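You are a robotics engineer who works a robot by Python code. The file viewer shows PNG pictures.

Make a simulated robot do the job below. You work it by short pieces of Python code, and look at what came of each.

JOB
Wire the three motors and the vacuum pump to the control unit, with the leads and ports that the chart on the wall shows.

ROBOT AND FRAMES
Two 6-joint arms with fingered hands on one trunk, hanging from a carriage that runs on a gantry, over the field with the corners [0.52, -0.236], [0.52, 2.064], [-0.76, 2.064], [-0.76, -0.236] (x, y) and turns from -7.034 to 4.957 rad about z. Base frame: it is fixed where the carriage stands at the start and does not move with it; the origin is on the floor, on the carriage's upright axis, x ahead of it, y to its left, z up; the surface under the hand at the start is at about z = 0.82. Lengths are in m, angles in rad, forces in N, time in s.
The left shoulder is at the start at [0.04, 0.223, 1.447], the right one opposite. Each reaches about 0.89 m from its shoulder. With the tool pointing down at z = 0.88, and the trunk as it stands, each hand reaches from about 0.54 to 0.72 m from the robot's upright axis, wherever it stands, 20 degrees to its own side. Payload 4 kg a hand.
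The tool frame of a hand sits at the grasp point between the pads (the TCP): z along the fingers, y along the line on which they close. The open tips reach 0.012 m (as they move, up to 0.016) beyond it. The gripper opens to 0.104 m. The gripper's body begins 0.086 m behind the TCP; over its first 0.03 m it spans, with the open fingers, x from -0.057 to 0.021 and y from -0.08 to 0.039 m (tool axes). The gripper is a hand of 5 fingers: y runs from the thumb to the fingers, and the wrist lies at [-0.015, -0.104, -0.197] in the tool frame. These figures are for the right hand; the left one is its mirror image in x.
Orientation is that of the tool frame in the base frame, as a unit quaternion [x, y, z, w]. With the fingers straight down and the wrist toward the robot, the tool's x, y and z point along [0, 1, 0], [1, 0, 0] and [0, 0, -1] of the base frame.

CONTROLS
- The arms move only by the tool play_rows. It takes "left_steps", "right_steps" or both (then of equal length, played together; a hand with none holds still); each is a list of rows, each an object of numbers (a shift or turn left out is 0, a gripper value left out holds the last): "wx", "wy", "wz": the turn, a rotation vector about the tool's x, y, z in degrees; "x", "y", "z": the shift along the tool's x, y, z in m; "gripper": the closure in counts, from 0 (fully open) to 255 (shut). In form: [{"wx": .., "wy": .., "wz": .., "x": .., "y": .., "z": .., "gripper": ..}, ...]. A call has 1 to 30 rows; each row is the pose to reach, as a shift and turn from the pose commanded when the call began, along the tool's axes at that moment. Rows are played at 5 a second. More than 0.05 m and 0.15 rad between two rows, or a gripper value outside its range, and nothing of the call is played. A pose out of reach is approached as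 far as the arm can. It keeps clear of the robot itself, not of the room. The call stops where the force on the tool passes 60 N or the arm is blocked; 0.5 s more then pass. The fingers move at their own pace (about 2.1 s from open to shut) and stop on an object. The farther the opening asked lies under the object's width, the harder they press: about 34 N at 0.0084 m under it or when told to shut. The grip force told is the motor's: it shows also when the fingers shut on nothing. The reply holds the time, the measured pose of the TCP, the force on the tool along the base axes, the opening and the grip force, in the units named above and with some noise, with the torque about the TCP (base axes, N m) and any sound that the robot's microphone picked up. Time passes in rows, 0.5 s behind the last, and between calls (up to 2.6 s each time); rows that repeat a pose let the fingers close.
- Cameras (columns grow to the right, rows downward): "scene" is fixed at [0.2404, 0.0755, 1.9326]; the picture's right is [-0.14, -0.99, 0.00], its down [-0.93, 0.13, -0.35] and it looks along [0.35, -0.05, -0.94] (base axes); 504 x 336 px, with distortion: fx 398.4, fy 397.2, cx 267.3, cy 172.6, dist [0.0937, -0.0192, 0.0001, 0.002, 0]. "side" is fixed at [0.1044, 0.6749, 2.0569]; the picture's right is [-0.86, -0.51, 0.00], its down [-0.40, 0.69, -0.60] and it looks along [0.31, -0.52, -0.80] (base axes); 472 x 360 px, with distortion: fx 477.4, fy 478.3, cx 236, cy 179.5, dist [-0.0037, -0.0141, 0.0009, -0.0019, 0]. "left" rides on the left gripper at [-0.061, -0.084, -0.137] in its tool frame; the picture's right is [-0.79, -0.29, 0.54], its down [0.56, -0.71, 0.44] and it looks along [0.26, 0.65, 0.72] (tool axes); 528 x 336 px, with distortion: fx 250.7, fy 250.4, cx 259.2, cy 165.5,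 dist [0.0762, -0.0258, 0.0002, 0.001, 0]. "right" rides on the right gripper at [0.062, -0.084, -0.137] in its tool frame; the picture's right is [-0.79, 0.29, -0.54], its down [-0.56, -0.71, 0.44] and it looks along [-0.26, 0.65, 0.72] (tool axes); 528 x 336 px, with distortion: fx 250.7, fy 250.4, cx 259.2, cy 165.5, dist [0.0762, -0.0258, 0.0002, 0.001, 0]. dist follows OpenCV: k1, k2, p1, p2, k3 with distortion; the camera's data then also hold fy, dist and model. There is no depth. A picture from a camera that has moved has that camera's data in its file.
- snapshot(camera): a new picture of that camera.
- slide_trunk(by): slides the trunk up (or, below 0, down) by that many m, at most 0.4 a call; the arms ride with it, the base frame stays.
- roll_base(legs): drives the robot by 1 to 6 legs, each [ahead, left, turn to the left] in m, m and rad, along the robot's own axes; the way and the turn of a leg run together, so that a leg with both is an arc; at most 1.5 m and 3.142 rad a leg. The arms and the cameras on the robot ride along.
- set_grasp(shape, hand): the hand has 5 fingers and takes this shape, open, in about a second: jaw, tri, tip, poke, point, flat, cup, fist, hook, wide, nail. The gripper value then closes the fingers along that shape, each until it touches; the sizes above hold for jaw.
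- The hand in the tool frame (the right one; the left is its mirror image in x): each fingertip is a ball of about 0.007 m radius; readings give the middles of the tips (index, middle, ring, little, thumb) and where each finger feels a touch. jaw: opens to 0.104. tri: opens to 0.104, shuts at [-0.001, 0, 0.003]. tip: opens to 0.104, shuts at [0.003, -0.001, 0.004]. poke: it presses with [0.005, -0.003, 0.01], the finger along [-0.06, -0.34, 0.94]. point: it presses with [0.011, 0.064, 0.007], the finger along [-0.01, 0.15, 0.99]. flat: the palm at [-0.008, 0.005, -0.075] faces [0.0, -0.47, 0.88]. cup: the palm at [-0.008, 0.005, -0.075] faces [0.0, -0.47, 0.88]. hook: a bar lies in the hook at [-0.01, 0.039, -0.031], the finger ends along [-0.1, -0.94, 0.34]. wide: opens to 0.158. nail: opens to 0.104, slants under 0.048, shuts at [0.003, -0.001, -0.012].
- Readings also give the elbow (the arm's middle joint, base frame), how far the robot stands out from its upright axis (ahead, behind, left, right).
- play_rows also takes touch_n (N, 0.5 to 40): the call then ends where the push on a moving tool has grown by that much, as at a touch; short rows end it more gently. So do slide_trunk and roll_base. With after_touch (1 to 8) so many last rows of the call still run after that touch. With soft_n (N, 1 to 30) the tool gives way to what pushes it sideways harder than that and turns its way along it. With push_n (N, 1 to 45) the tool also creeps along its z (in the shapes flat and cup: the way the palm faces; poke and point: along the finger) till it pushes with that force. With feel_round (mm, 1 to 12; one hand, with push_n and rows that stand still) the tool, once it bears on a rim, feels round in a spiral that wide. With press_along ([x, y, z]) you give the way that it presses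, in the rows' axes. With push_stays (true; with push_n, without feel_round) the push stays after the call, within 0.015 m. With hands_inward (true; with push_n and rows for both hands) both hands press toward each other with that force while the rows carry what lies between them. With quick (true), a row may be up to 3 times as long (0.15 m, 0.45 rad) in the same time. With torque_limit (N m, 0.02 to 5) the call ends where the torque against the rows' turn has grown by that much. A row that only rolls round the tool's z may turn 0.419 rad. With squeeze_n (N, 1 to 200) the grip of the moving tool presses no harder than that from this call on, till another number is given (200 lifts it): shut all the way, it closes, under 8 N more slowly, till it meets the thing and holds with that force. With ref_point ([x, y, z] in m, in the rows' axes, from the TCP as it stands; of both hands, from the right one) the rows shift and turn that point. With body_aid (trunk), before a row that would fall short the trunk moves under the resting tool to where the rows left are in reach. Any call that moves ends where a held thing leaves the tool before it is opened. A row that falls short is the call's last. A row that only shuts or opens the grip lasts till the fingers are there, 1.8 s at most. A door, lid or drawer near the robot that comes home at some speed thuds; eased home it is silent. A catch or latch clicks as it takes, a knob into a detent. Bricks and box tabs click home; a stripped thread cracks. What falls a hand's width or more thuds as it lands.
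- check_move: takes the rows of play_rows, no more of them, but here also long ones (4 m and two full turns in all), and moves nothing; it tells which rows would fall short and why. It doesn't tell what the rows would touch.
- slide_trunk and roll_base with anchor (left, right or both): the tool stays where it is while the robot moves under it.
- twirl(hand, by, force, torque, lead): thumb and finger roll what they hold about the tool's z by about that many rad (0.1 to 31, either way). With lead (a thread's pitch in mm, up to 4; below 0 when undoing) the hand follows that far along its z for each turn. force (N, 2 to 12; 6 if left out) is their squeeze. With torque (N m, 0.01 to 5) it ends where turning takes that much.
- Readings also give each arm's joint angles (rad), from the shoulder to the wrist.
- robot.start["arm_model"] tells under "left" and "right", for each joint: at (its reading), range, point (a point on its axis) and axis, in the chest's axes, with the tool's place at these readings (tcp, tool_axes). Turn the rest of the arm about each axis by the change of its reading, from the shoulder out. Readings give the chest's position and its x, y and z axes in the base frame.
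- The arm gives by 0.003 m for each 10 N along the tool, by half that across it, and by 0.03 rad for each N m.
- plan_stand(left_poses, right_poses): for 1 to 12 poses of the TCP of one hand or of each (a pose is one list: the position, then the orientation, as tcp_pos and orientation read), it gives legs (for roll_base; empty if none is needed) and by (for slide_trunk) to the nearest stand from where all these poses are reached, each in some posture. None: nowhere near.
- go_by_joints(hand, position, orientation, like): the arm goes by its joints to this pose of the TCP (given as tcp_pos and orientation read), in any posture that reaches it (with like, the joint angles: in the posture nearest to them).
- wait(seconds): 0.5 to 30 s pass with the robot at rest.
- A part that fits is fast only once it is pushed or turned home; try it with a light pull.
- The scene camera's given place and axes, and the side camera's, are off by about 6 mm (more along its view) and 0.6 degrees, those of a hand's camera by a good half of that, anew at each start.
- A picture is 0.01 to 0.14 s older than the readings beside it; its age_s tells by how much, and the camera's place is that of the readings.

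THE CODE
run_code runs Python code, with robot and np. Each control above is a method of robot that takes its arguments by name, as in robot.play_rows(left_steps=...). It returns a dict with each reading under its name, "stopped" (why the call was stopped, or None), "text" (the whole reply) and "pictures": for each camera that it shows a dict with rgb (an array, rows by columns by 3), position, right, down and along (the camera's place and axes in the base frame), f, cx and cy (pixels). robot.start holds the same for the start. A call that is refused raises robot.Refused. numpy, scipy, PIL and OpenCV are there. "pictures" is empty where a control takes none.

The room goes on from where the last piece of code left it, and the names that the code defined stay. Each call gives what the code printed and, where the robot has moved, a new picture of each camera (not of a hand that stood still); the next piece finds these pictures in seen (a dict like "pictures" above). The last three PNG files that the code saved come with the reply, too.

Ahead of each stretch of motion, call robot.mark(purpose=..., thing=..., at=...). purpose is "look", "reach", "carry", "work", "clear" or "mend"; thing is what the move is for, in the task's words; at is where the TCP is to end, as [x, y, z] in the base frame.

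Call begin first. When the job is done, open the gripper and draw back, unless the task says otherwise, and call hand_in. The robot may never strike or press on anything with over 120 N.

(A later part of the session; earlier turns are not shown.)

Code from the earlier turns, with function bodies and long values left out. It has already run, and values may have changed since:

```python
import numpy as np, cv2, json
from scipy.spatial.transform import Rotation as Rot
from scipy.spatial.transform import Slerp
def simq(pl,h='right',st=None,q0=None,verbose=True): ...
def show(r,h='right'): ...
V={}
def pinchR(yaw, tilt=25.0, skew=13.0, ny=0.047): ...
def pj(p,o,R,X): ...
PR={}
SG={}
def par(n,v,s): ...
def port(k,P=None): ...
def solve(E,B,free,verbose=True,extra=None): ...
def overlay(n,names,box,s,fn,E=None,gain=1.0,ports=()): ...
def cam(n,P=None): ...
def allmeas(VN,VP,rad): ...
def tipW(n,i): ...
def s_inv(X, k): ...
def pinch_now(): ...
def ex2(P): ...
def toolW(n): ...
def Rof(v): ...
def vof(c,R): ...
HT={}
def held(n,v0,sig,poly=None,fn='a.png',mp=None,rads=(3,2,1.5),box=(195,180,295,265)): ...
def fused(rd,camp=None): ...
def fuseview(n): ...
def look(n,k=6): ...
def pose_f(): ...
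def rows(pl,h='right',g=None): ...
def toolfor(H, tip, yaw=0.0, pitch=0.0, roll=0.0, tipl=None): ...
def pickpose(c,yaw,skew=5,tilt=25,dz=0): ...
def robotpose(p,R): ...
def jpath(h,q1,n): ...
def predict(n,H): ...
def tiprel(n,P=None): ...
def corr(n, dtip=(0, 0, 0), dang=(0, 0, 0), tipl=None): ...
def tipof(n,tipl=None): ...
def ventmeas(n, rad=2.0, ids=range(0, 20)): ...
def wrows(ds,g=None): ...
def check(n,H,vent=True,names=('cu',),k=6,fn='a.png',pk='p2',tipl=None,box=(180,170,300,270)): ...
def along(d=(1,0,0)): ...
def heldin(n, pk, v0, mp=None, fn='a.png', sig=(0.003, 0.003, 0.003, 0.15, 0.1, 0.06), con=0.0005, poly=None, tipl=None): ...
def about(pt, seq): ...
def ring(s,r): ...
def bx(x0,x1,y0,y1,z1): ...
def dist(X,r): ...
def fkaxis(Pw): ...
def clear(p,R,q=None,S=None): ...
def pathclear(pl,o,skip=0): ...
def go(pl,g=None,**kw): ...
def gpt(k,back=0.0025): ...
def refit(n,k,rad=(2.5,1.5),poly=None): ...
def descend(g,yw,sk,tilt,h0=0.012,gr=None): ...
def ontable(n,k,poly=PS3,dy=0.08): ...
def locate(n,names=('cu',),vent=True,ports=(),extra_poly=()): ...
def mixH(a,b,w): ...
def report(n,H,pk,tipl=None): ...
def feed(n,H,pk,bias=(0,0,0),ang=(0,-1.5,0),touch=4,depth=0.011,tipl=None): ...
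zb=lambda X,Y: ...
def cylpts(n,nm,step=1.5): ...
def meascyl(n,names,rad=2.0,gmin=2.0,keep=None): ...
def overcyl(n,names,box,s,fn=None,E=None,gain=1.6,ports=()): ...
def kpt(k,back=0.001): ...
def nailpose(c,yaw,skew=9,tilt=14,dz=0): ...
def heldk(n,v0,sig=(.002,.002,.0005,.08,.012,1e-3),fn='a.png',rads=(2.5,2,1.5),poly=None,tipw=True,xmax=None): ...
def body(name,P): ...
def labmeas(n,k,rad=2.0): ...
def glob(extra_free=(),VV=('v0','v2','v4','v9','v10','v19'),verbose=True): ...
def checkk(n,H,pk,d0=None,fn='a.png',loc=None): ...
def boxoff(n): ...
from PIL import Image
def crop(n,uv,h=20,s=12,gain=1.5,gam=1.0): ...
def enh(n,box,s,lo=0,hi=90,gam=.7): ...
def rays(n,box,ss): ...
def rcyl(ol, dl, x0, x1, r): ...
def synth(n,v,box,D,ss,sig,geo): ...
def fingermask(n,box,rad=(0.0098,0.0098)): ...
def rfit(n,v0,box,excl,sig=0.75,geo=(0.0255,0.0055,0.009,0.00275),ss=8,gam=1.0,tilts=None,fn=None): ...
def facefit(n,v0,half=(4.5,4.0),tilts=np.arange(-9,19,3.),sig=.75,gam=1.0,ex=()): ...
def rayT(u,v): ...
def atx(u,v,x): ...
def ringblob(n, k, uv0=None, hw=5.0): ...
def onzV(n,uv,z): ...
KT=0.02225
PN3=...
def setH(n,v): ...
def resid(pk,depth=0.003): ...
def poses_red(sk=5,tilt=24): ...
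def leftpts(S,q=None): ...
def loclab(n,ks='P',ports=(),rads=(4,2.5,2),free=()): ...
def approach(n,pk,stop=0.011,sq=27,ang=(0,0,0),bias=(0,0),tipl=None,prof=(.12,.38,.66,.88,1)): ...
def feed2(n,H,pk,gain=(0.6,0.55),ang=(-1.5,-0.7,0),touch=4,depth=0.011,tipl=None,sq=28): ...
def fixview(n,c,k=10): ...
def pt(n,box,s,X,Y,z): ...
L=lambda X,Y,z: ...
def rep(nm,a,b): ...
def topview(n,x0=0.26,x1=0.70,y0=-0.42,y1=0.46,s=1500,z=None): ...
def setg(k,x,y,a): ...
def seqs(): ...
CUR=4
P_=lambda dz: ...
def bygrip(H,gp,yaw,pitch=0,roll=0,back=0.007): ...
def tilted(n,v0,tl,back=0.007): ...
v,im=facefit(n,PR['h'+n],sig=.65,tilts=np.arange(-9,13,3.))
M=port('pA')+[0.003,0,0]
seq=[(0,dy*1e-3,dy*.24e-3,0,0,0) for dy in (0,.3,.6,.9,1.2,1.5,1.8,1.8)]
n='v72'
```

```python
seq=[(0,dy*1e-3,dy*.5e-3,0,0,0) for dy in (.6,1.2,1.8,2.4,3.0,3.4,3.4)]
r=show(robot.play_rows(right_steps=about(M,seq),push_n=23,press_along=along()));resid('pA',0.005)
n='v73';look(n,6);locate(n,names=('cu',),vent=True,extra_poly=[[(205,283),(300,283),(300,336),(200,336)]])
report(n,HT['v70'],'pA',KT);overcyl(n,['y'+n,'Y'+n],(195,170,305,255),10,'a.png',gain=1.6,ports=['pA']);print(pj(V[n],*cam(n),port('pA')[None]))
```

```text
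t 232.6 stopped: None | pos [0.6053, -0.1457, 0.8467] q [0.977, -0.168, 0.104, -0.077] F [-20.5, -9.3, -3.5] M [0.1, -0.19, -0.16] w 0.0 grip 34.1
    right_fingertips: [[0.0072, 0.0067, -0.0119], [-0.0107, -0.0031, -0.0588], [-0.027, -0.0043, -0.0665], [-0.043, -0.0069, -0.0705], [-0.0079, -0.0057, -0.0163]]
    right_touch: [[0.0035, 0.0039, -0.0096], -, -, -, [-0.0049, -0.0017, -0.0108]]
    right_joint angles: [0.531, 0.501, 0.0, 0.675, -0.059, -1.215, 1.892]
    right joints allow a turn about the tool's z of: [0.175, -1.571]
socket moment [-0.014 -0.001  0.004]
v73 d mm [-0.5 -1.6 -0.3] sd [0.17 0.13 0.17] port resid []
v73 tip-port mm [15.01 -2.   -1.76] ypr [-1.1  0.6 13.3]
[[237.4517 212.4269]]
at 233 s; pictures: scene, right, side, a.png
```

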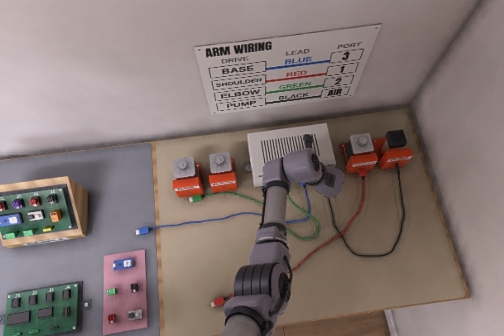

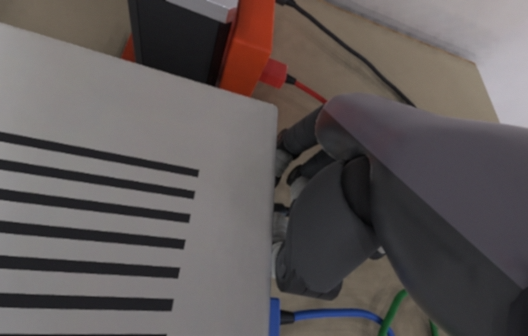

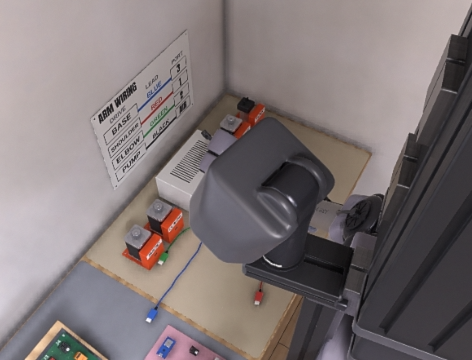

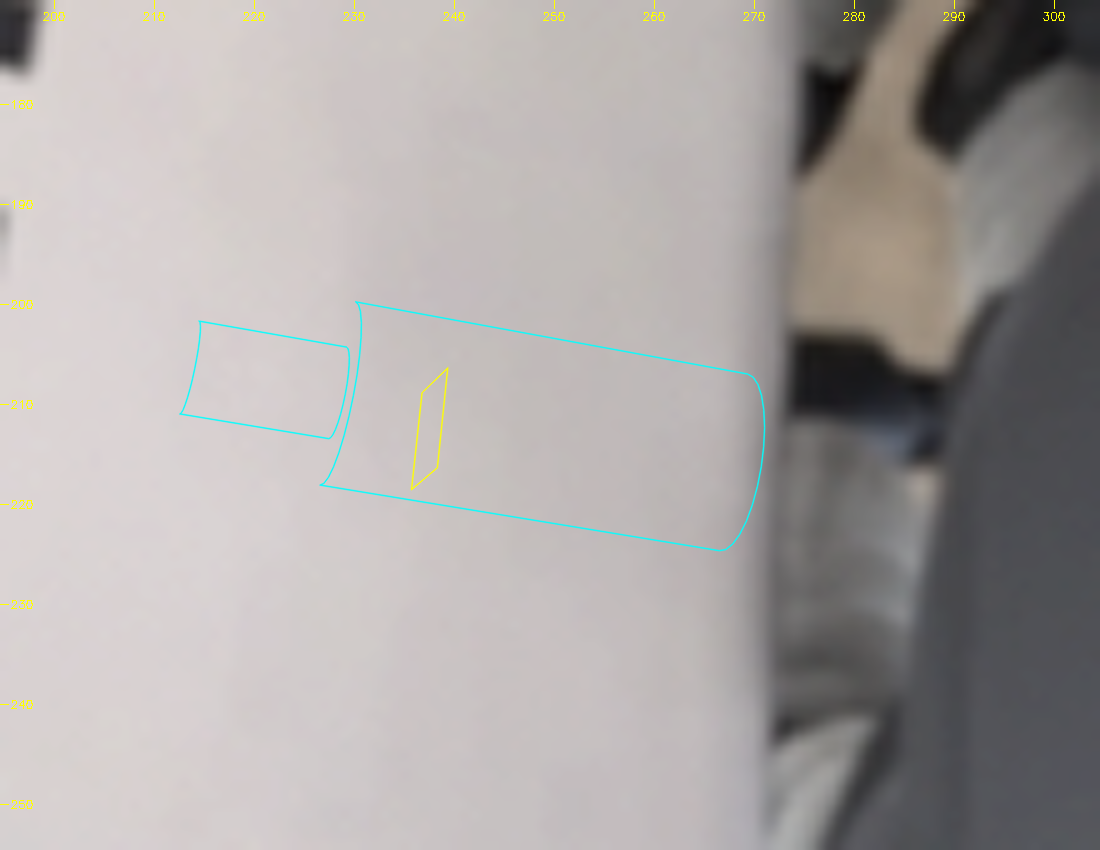

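```python
Gp=port('pA')+[-0.015,0,0]
seq=[(0,dy*1e-3,dy*.1e-3,y,y*.4,0) for dy,y in ((.4,-.6),(.8,-1.2),(1.2,-1.8),(1.6,-2.4),(2,-3),(2,-3))]
r=show(robot.play_rows(right_steps=about(Gp,seq),push_n=23,press_along=along()));resid('pA',0.005)
n='v74';look(n,6);locate(n,names=('cu',),vent=True,extra_poly=[[(205,283),(300,283),(300,336),(200,336)]])
report(n,HT['v70'],'pA',KT);overcyl(n,['y'+n,'Y'+n],(195,170,305,255),10,'a.png',gain=1.6,ports=['pA']);print(pj(V[n],*cam(n),port('pA')[None]))
```

```text
t 234.1 stopped: None | pos [0.6074, -0.1463, 0.8459] q [0.971, -0.194, 0.115, -0.077] F [-24.0, -10.8, -2.9] M [0.13, -0.21, -0.19] w 0.0 grip 33.8
    right_fingertips: [[0.0072, 0.0067, -0.0119], [-0.0107, -0.0031, -0.0588], [-0.027, -0.0043, -0.0665], [-0.043, -0.0069, -0.0705], [-0.009, -0.0056, -0.0164]]
    right_touch: [[0.0044, 0.0036, -0.0098], -, -, -, [-0.007, -0.0009, -0.011]]
    right_joint angles: [0.548, 0.496, 0.0, 0.649, -0.07, -1.215, 1.948]
    right joints allow a turn about the tool's z of: [0.175, -1.571]
socket moment [-0.002  0.042 -0.033]
v74 d mm [ 0.1 -1.  -0.6] sd [0.18 0.14 0.18] port resid []
v74 tip-port mm [16.9  -3.2  -1.13] ypr [-4.2 -0.4 13.4]
[[240.4786 213.5328]]
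at 234 s; pictures: scene, side, a.png
```

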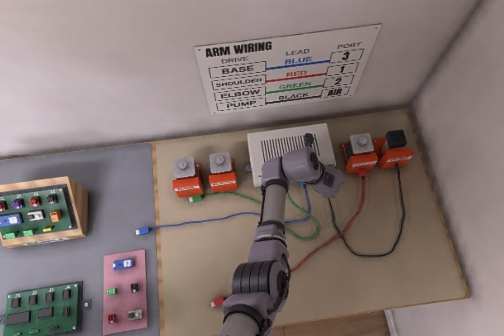

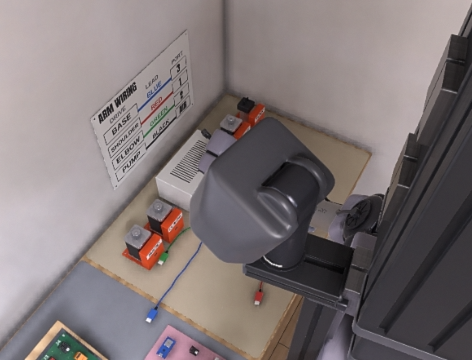

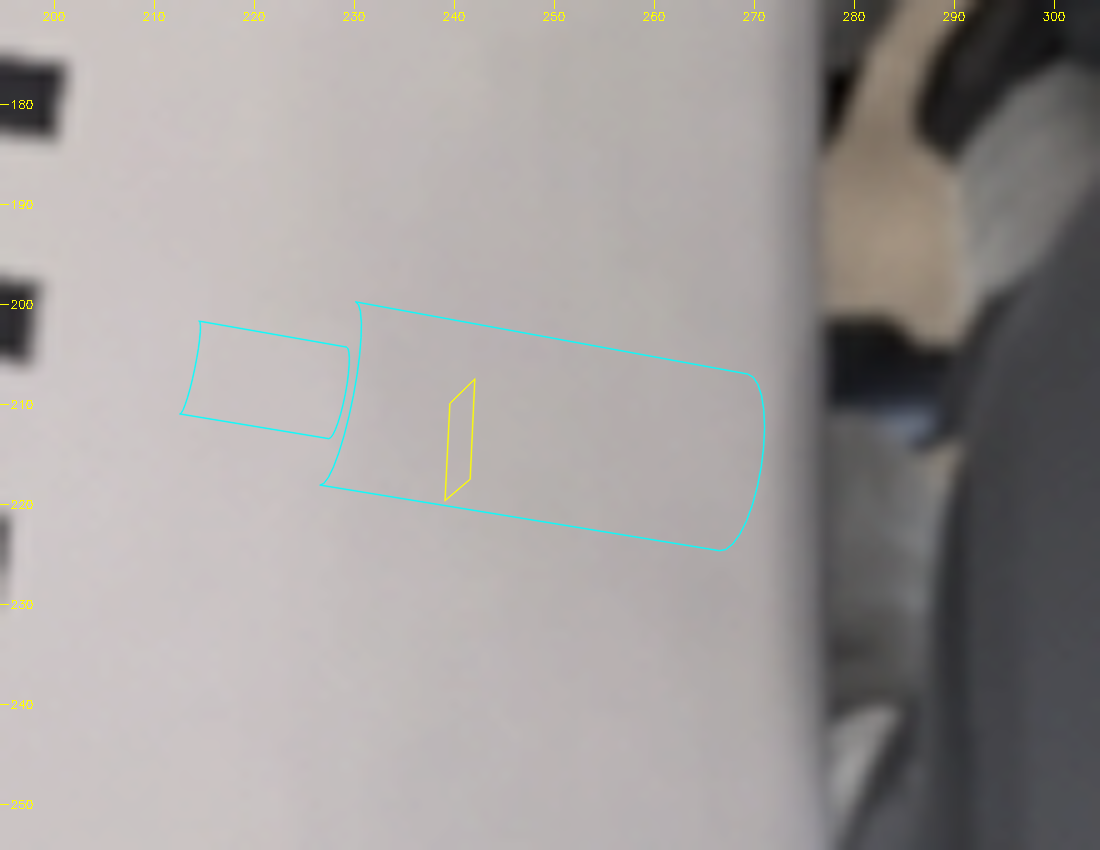

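```python
robot.mark(purpose='mend',thing="black lead's plug in the AIR port",at=[0.602,-0.143,0.847])
seq=[(0,dy*1e-3,dy*.25e-3,0,0,0) for dy in (-.5,-1.5,-3,-4.5,-5.5,-6,-6)]
r=show(robot.play_rows(right_steps=about(Gp,seq),push_n=2,press_along=along(),squeeze_n=10));resid('pA',0.004)
n='v75';look(n,6);locate(n,names=('cu',),vent=True,extra_poly=[[(205,283),(300,283),(300,336),(200,336)]])
report(n,HT['v70'],'pA',KT);overcyl(n,['y'+n,'Y'+n],(195,170,305,255),10,'a.png',gain=1.6,ports=['pA']);print(pj(V[n],*cam(n),port('pA')[None]))
```

```text
t 235.8 stopped: None | pos [0.6038, -0.143, 0.8488] q [0.971, -0.188, 0.122, -0.08] F [-2.5, 0.1, -0.8] M [0.0, -0.03, -0.02] w 0.0033 grip 10.4
    right_fingertips: [[0.0068, 0.0077, -0.0107], [-0.0107, -0.0031, -0.0588], [-0.027, -0.0043, -0.0665], [-0.043, -0.0069, -0.0705], [-0.0056, -0.0103, -0.0139]]
    right_touch: [[0.0049, 0.0024, -0.0095], -, -, -, [-0.0022, -0.0062, -0.0103]]
    right_joint angles: [0.482, 0.51, 0.0, 0.752, -0.035, -1.243, 1.95]
    right joints allow a turn about the tool's z of: [0.175, -1.571]
socket moment [ 0.001 -0.021 -0.021]
v75 d mm [ 0.6 -0.6 -0.9] sd [0.17 0.14 0.18] port resid []
v75 tip-port mm [14.28 -0.65  1.12] ypr [-3.6 -1.2 13.6]
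[[235.703  210.0184]]
at 236 s; pictures: scene, right, left, side, a.png
```

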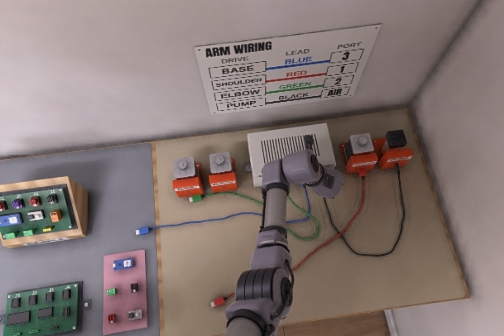

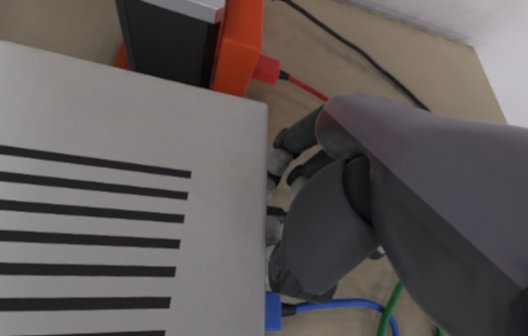

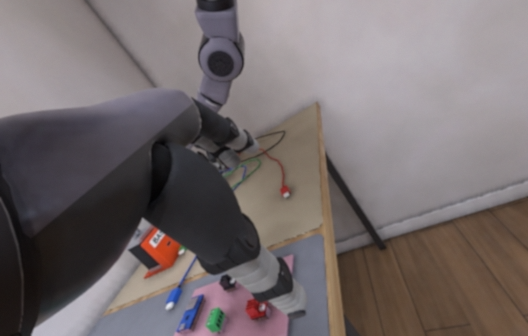

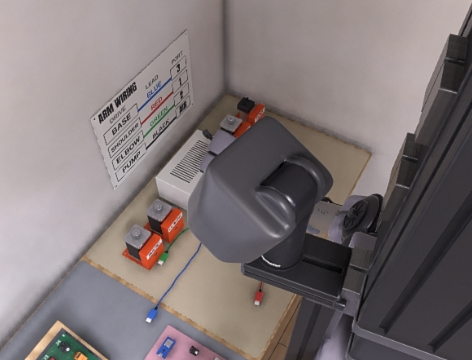

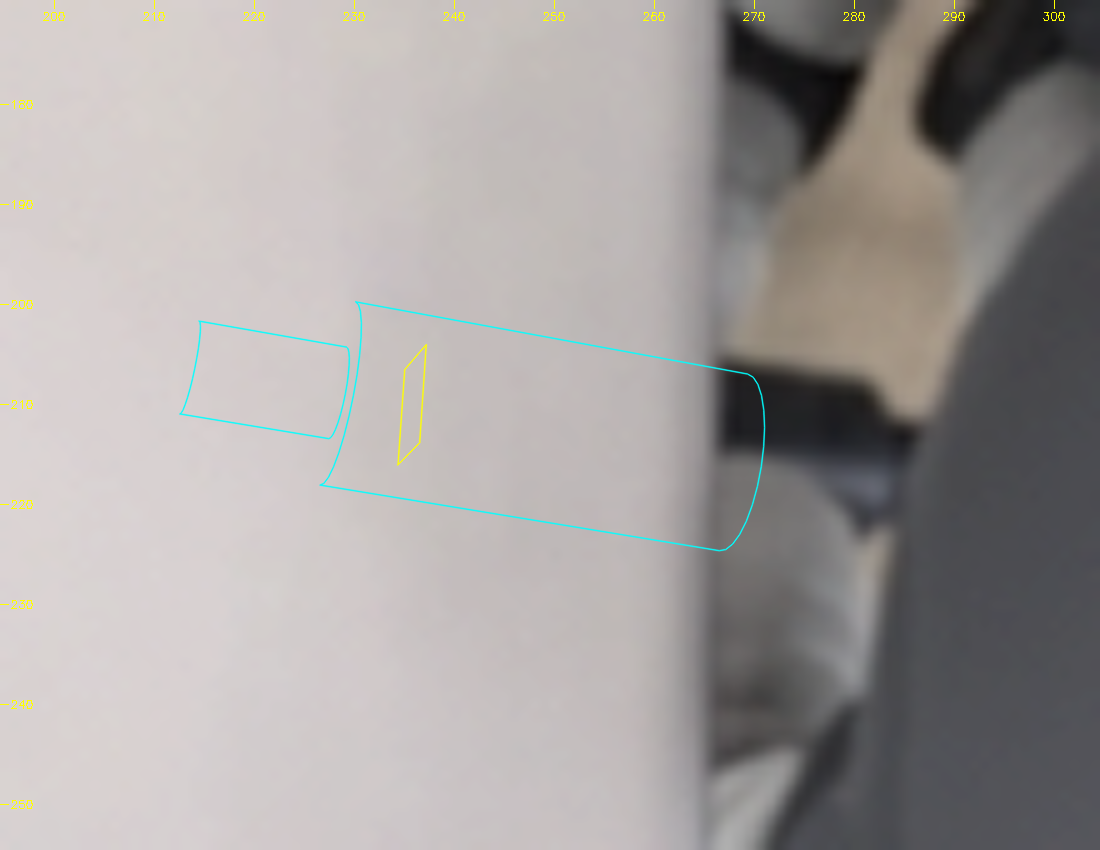

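```python
def triR(yaw=0.,tilt=8.,roll=6.):
    R=pinchR(0,tilt,0,0.0);return Rof([0,0,0,*np.radians([yaw,0,roll])])@R
p0,R0=pose_f();R1=triR();p1=np.array([0.590,-0.1425,0.891])
robot.mark(purpose='mend',thing="new grip on the black plug in the AIR port",at=[float(x) for x in p1])
sl=Slerp([0,1],Rot.from_matrix([R0,R1]));Rm=lambda t:sl(t).as_matrix()
pl=[(p0+[-.002,0,0],R0),(p0+[-.004,0,0.002],R0),(p0+[-.007,0,0.010],Rm(.15)),(p0+[-.011,0,.022],Rm(.42)),(p0+[-.013,0,.034],Rm(.72)),(p1+[0,0,-.002],Rm(.92)),(p1,R1)]
o=simq(pl);pathclear(pl,o,2);rr=rows(pl)
for x,gg in zip(rr,(220,220,218,210,190,170,150)): x['gripper']=gg
c=robot.check_move(right_steps=rr)['text'].split('\n')[0];print(c)
r=show(robot.play_rows(right_steps=rr))
r=show(robot.set_grasp(shape='tri',hand='right'))
n='v76';look(n,6);V[n]['poly']=[[(250,160),(262,135),(285,120),(330,90),(528,90),(528,336),(195,336),(200,300),(250,255),(285,190)]]
Image.fromarray(V[n]['rgb']).resize((1584,1008),Image.LANCZOS).save('a.png')
```

```text
right 7 rows; max err 0.0000 min margin 0.67 end q [ 0.29  0.59  1.12  0.02 -1.34  1.63] joints min y -0.089 max x 0.573 min z 1.008 elbow [0.25 0.04 1.12] wrist [ 0.55 -0.06  1.09]
clearance {'wrist': ('cu', 0.068), 'cam': ('cu', 0.085), 'thumb': ('cu', 0.005), 'fing': ('cu', 0.013), 'fore': ('cu', 0.075)}
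every row is in reach
t 237.7 stopped: None | pos [0.5905, -0.1415, 0.8904] q [0.996, -0.004, 0.069, -0.052] F [0.0, -0.9, 0.3] M [0.01, 0.03, 0.01] w 0.0383 grip 0.0
    right_fingertips: [[0.0078, 0.0256, -0.011], [-0.01, -0.0046, -0.0479], [-0.0261, -0.0071, -0.0566], [-0.0423, -0.0106, -0.0619], [0.0016, -0.0288, -0.0129]]
    right_joint angles: [0.298, 0.585, 0.0, 1.11, 0.016, -1.337, 1.627]
    right joints allow a turn about the tool's z of: [0.698, -2.094]
t 238.6 stopped: None | pos [0.5906, -0.1415, 0.8904] q [0.996, -0.005, 0.068, -0.053] F [-0.8, -0.1, 0.8] M [-0.01, 0.02, 0.02] w 0.0953 grip 0.0
    right_fingertips: [[0.0104, 0.0574, 0.0027], [-0.0099, 0.0545, 0.0039], [-0.0261, -0.0071, -0.0566], [-0.0423, -0.0106, -0.0619], [0.0005, -0.0589, 0.0018]]
    right_joint angles: [0.298, 0.585, 0.0, 1.11, 0.016, -1.337, 1.627]
at 242 s; pictures: scene, right, side, a.png
```

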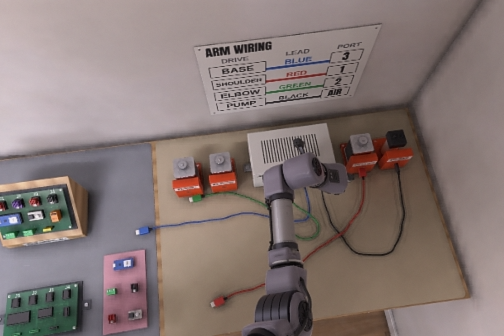

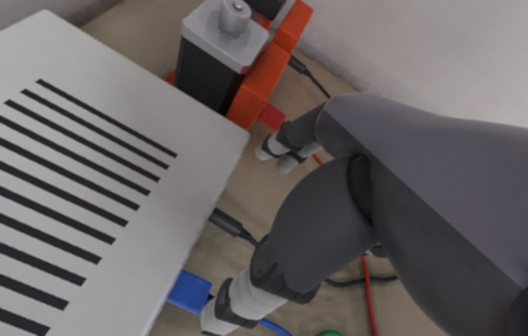

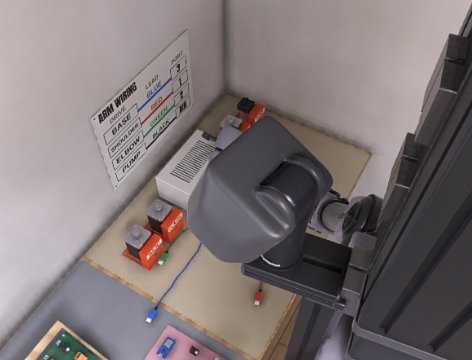

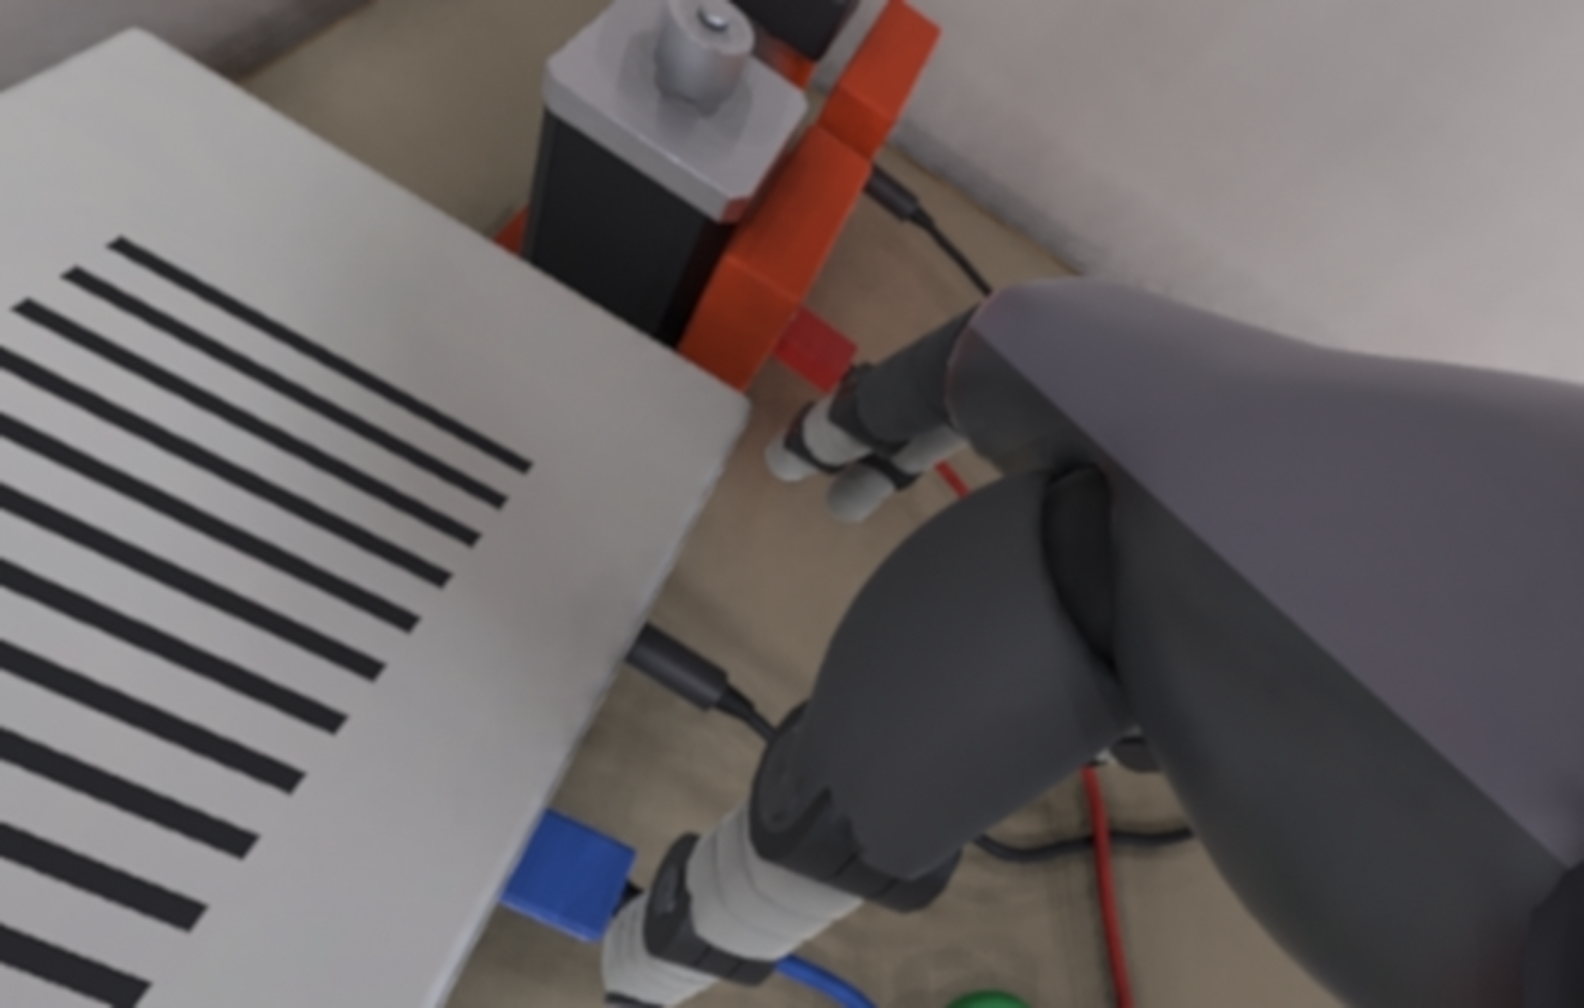

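```python
locate(n,names=('cu',),vent=True,extra_poly=[[(160,265),(220,265),(220,336),(150,336)],[(250,160),(262,135),(285,120),(330,90),(528,90),(528,336),(195,336),(200,300),(250,255),(285,190)]])
P=port('pA');ims=[]
V[n]['poly']=[[(150,150),(230,150),(214,208),(208,222),(195,250),(150,250)],[(250,240),(275,200),(330,200),(330,300),(250,300)]]
par('h'+n,np.r_[P-[KT-0.006,0,0],0,0,0],[.002,.001,.0004,.05,.02,1e-3])
for rad in (2.5,2,1.5):
    E=meascyl(n,['y'+n],rad,gmin=4);solve(E,[],['h'+n],verbose=False)
print(PR['h'+n],(tipof(n,KT)-P)*1e3,np.degrees(PR['h'+n][3:5]))
overcyl(n,['y'+n,'Y'+n],(185,185,265,255),12,'a.png',E,gain=1.8,ports=['pA'])
```

```text
v76 d mm [ 0.3 -0.8 -0.3] sd [0.2  0.18 0.21] port resid []
[ 0.6033 -0.1413  0.8592 -0.0721 -0.0052 -0.    ] [4.4953 0.0065 0.0587] [-4.1336 -0.2984]
at 242 s; pictures: a.png
```

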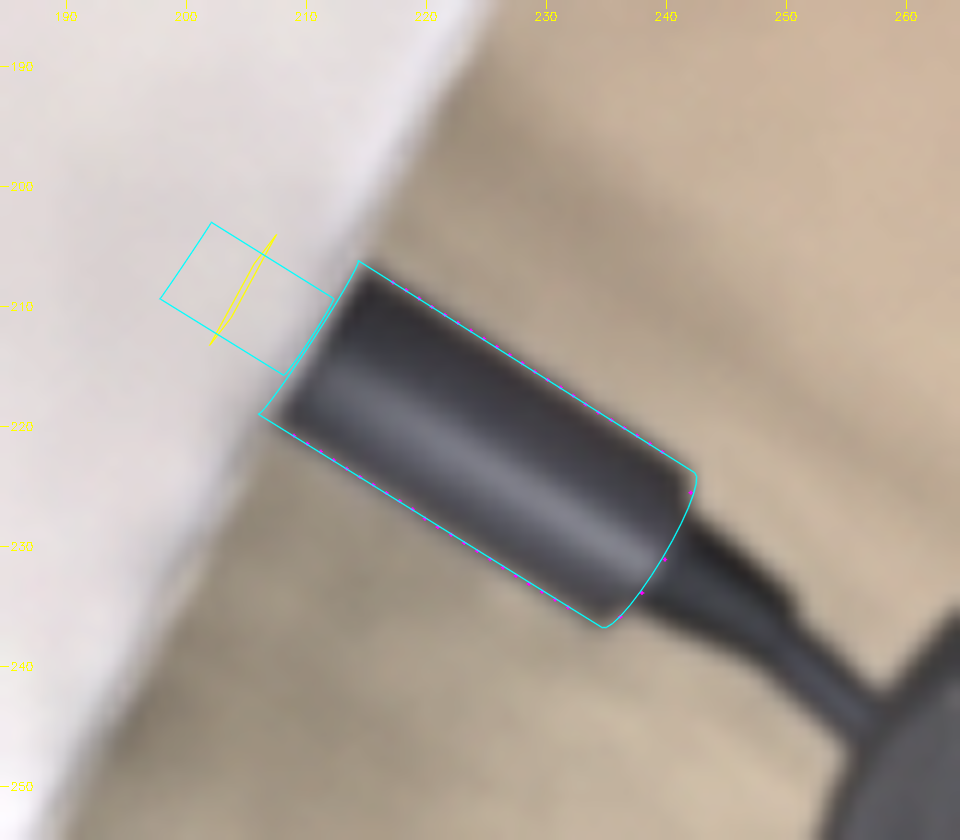

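```python
R1=triR();ax=np.array([0.5954,-0.1423,0.8585]);dd=PR['d_v76'][:3]*0.8
p1=s_inv(ax-dd,CUR)+R1@np.array([0,0.0015,0])+[0,0,0.0038];p0,R0=pose_f();print(p0,p1)
robot.mark(purpose='mend',thing="new grip on the black plug in the AIR port",at=[float(x) for x in p1])
pl=[(p0+(p1-p0)*np.array([min(1,1.6*s),min(1,1.6*s),s]),R1) for s in (.03,.09,.18,.3,.44,.6,.76,.89,.97,1)]
r=go(pl,g=198)
n='v77';look(n,4);locate(n,names=('cu',),vent=True,extra_poly=[[(160,265),(240,265),(240,336),(150,336)]])
PR['h'+n]=PR['hv76'].copy();overcyl(n,['y'+n,'Y'+n],(195,160,305,255),10,'a.png',gain=1.6,ports=['pA'])
p,R=toolW(n);print(((np.array(r['right_fingertips'])[[0,1,4]]@R.T+p-[0.5906,-0.143,0.8592])*1e3).round(1))
```

```text
[ 0.5914 -0.1425  0.8917] [ 0.5951 -0.1442  0.8624]
right 10 rows; max err 0.0000 min margin 0.68 end q [ 0.34  0.54  0.97 -0.03 -1.23  1.63] joints min y -0.089 max x 0.559 min z 1.019 elbow [0.26 0.05 1.12] wrist [ 0.55 -0.06  1.07]
clearance {'wrist': ('cu', 0.074), 'cam': ('cu', 0.08), 'thumb': ('cu', 0.015), 'fing': ('cu', 0.006), 'fore': ('cu', 0.079)}
t 246.5 stopped: None | pos [0.597, -0.1454, 0.8618] q [0.996, -0.005, 0.068, -0.053] F [-0.1, 0.0, -0.3] M [0.01, 0.03, 0.0] w 0.0211 grip 0.0
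    right_fingertips: [[0.0071, 0.017, 0.0036], [-0.009, 0.0164, 0.0025], [-0.0261, -0.0071, -0.0566], [-0.0423, -0.0106, -0.0619], [0.0002, -0.0163, 0.002]]
    right_joint angles: [0.347, 0.545, 0.0, 0.96, -0.031, -1.23, 1.627]
    right joints allow a turn about the tool's z of: [0.524, -1.92]
v77 d mm [ 0.3  0.4 -0.5] sd [0.16 0.14 0.19] port resid []
[[ 13.1 -16.9  -1.6]
 [ -3.  -16.2  -2.6]
 [  6.2  16.1   2.6]]
at 246 s; pictures: scene, right, side, a.png
```

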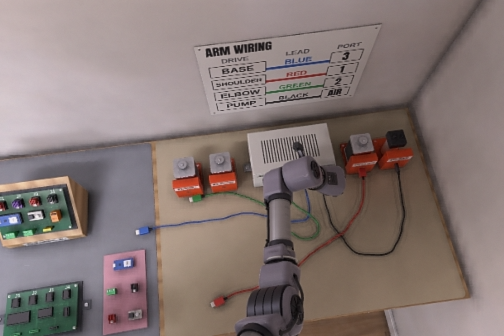

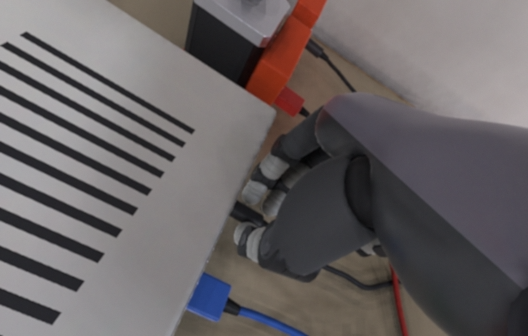

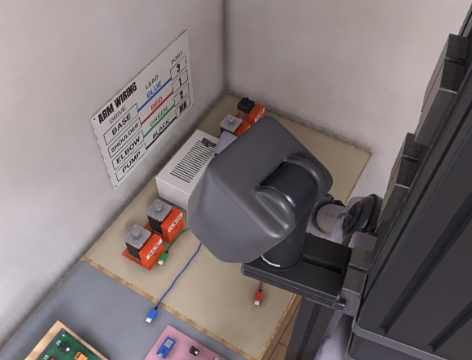

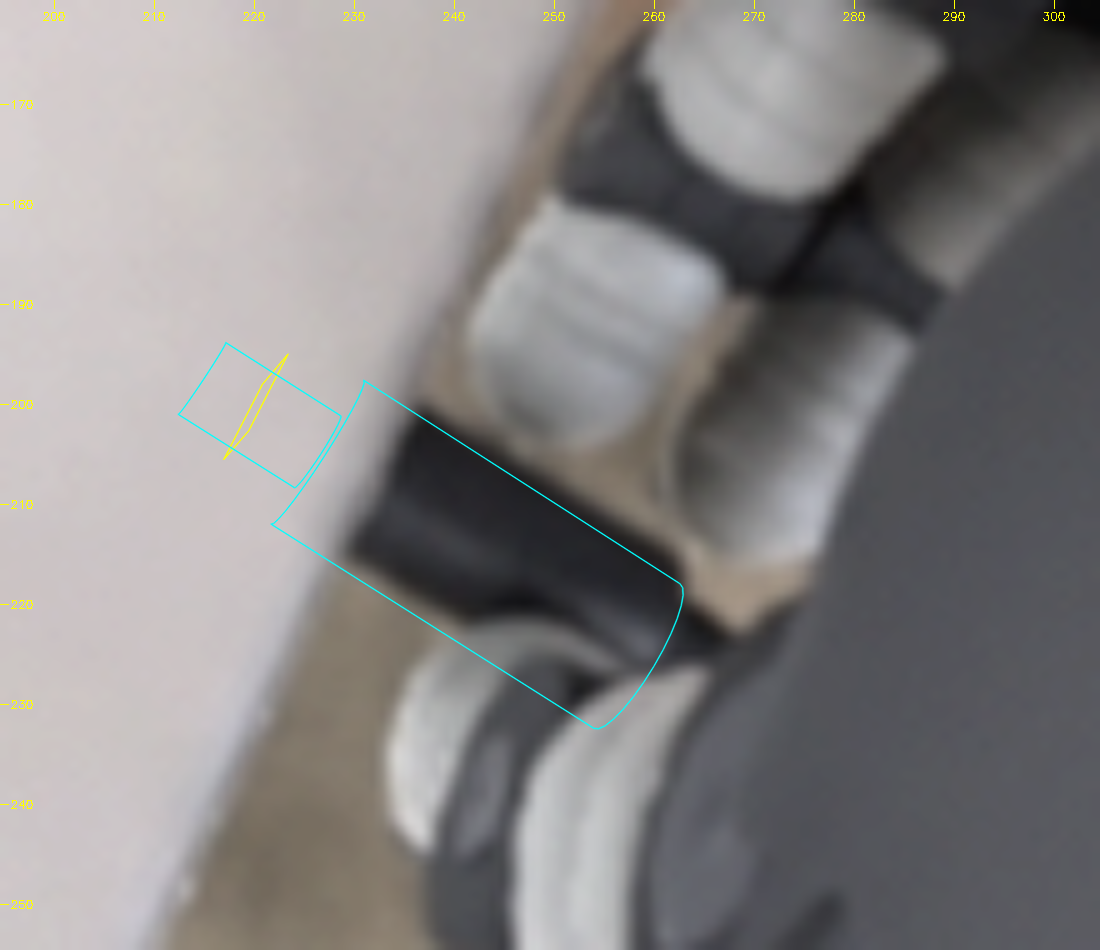

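```python
r=show(robot.play_rows(right_steps=wrows([(-.0012,0,0)]*4,g=255),squeeze_n=24))
n='v78';look(n,4);locate(n,names=('cu',),vent=True,extra_poly=[[(160,265),(240,265),(240,336),(150,336)]])
PR['h'+n]=PR['hv76'].copy();overcyl(n,['y'+n,'Y'+n],(195,160,305,255),10,'a.png',gain=1.6,ports=['pA']);resid('pA')
p,R=toolW(n);print(((np.array(r['right_fingertips'])[[0,1,4]]@R.T+p-[0.5906,-0.143,0.8592])*1e3).round(1))
```

```text
t 247.8 stopped: None | pos [0.5945, -0.1457, 0.8613] q [0.996, -0.005, 0.069, -0.053] F [-1.1, -0.8, 0.1] M [-0.01, -0.04, 0.0] w 0.0057 grip 17.2
    right_mean force: [-0.34, -0.23, -0.1]
    right_fingertips: [[0.0062, 0.0086, 0.0043], [-0.0102, 0.0064, 0.003], [-0.0259, -0.0073, -0.0574], [-0.0423, -0.0102, -0.0638], [0.0005, -0.0128, 0.0033]]
    right_touch: [[0.0063, 0.0039, 0.0031], [-0.0083, 0.0019, 0.0024], -, -, [-0.0004, -0.0086, 0.0039]]
    right_joint angles: [0.344, 0.546, 0.0, 0.96, -0.03, -1.227, 1.627]
    right joints allow a turn about the tool's z of: [0.524, -1.92]
v78 d mm [ 0.6  0.1 -0.6] sd [0.16 0.15 0.21] port resid []
socket moment [-0.009 -0.044  0.006]
[[11.2 -9.6 -2.4]
 [-5.2 -7.3 -3.1]
 [ 5.4 11.7  0.1]]
at 248 s; pictures: scene, right, side, a.png
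```

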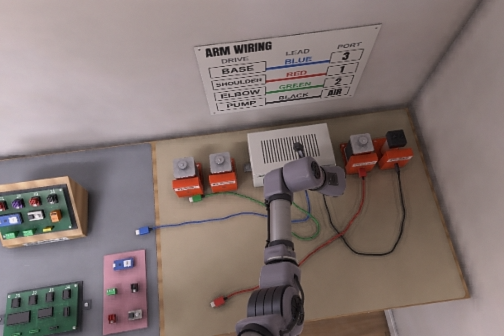

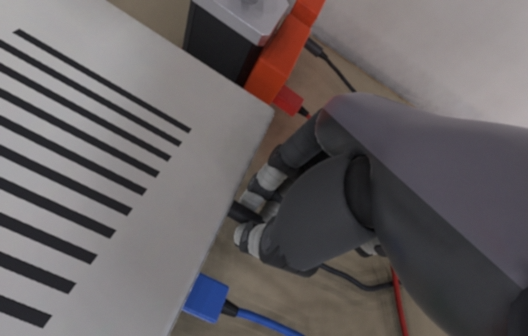

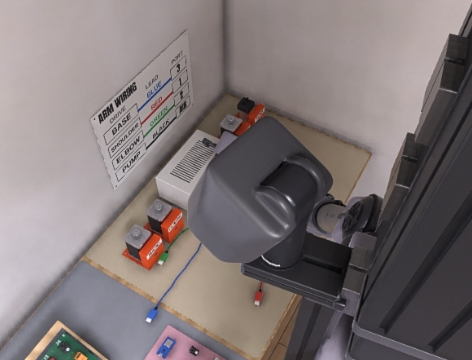

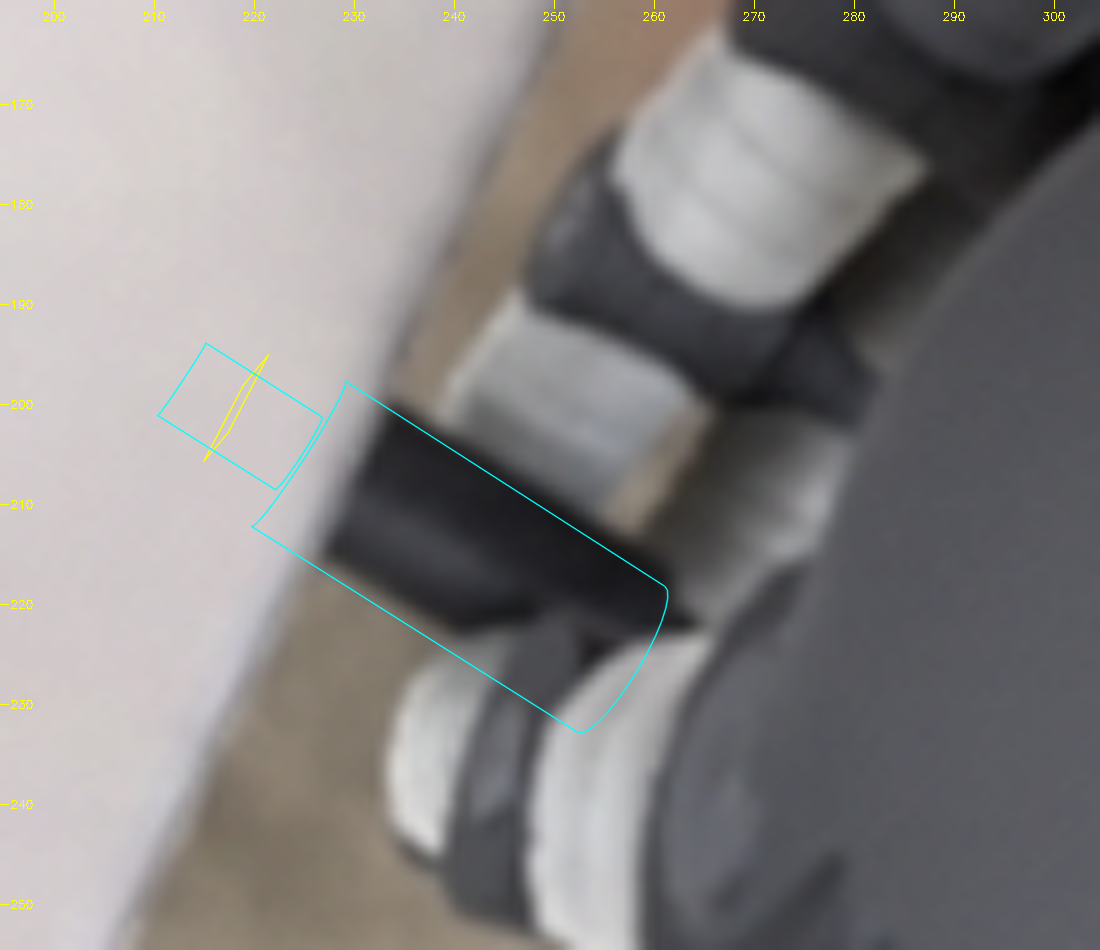

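```python
robot.mark(purpose='work',thing="black lead's plug into the AIR port",at=[0.601,-0.1455,0.8615])
d=np.array([1,0.22,0.10]);d/=np.linalg.norm(d)
r=show(robot.play_rows(right_steps=[dict()]*8,push_n=22,press_along=along(d),squeeze_n=30));resid('pA',0.004)
n='v79';look(n,4);locate(n,names=('cu',),vent=True,extra_poly=[[(170,265),(260,265),(260,336),(160,336)]])
PR['h'+n]=np.r_[port('pA')-[KT-0.009,0,0],0,0,0];overcyl(n,['y'+n,'Y'+n],(195,160,305,255),10,'a.png',gain=1.6,ports=['pA'])
```

```text
t 249.7 stopped: None | pos [0.6012, -0.1456, 0.8603] q [0.997, -0.006, 0.062, -0.051] F [-21.8, -3.6, 2.2] M [-0.02, 0.05, -0.14] w 0.0012 grip 30.0
    right_mean force: [-12.61, -2.97, 1.14]
    right_fingertips: [[0.006, 0.0089, 0.005], [-0.0097, 0.0071, 0.0043], [-0.0264, -0.0043, -0.0654], [-0.0429, -0.0058, -0.0712], [-0.0032, -0.011, 0.0023]]
    right_touch: [[0.006, 0.0048, 0.0034], [-0.0078, 0.0036, 0.0026], -, -, [-0.0019, -0.0055, 0.0015]]
    right_joint angles: [0.41, 0.527, 0.0, 0.876, -0.066, -1.21, 1.611]
    right joints allow a turn about the tool's z of: [0.349, -1.92]
    heard: snap
socket moment [-0.014  0.046 -0.081]
v79 d mm [-0.1 -1.  -0.6] sd [0.17 0.14 0.2 ] port resid []
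at 250 s; pictures: scene, right, left, side, a.png
```

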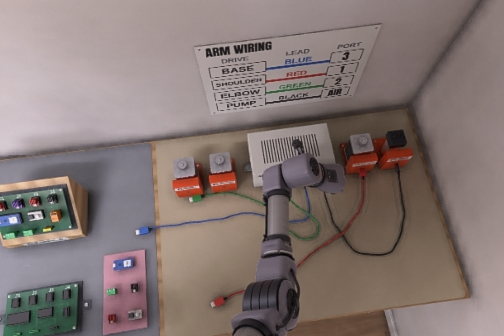

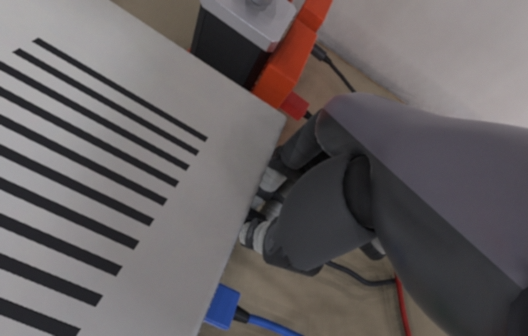

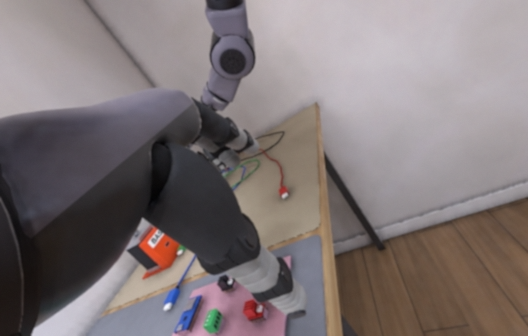

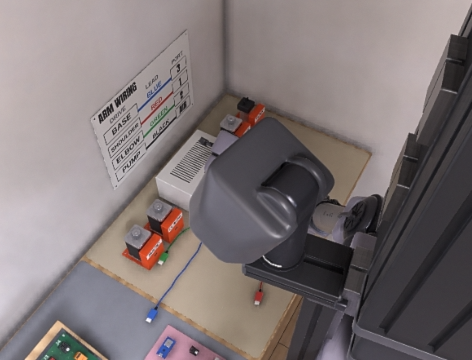

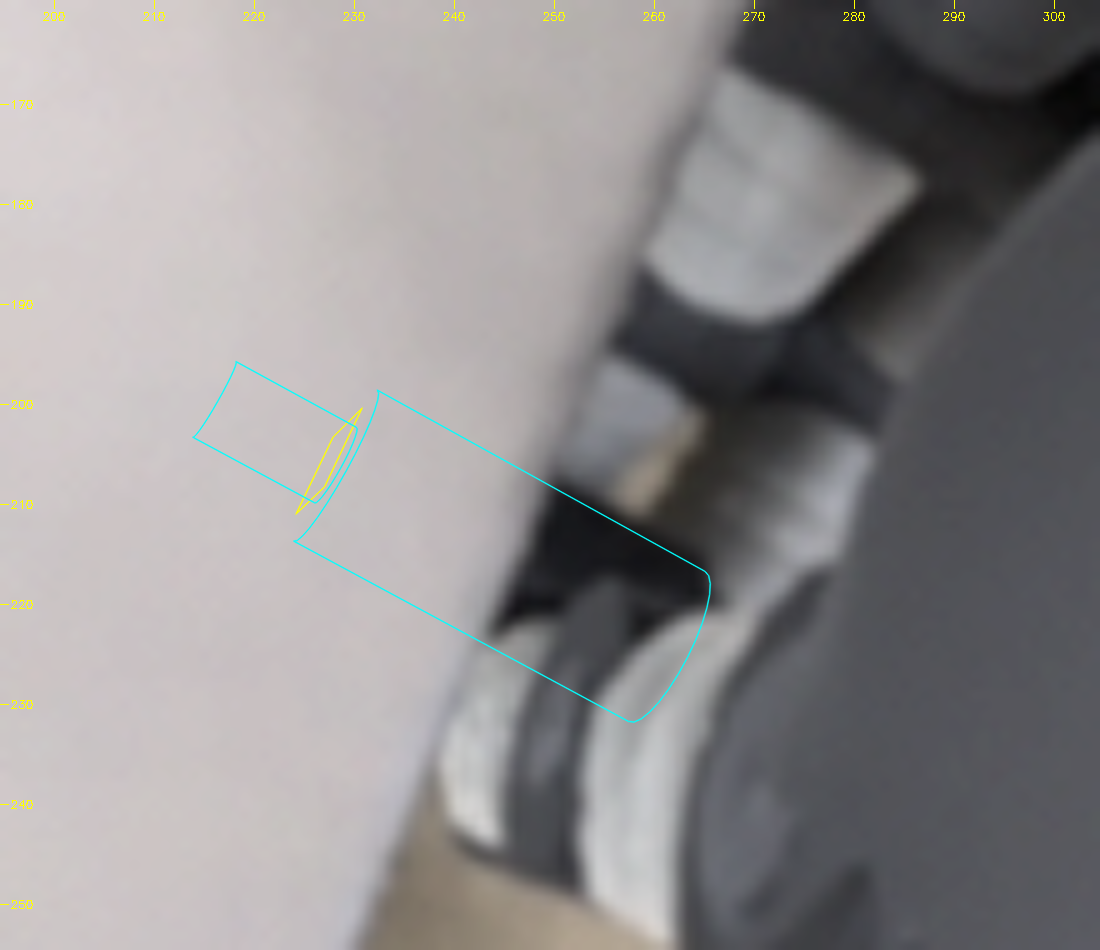

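```python
robot.mark(purpose='work',thing='light pull on the black plug in the AIR port',at=[0.597,-0.1455,0.861])
r=show(robot.play_rows(right_steps=[dict()]*7,push_n=2.5,press_along=along(-d),squeeze_n=20));resid('pA',0.004)
n='v80';look(n,4);locate(n,names=('cu',),vent=True,extra_poly=[[(170,265),(260,265),(260,336),(160,336)]])
PR['h'+n]=np.r_[port('pA')-[KT-0.009,0,0],0,0,0];overcyl(n,['y'+n,'Y'+n],(195,160,305,255),10,'a.png',gain=1.6,ports=['pA'])
fixview('sc4','scene',4);Image.fromarray(topview('sc4')).save('b.png')
```

```text
t 251.4 stopped: None | pos [0.5992, -0.1447, 0.8623] q [0.996, -0.004, 0.072, -0.051] F [4.3, -1.8, -0.3] M [0.02, 0.0, -0.07] w 0.0003 grip 19.4
    right_mean force: [-0.66, -2.04, 0.23]
    right_fingertips: [[0.006, 0.0089, 0.005], [-0.0091, 0.0055, 0.0053], [-0.0264, -0.0043, -0.0654], [-0.0429, -0.0058, -0.0712], [-0.0013, -0.0117, 0.0024]]
    right_touch: [[0.0054, 0.0045, 0.0057], [-0.0095, 0.0012, 0.0029], -, -, [0.0001, -0.0066, 0.0024]]
    right_joint angles: [0.353, 0.541, 0.0, 0.949, -0.04, -1.216, 1.628]
    right joints allow a turn about the tool's z of: [0.524, -1.92]
socket moment [ 0.026  0.004 -0.018]
v80 d mm [ 0.4 -0.4 -0.3] sd [0.17 0.14 0.19] port resid []
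at 251 s; pictures: scene, left, side, a.png, b.png
```

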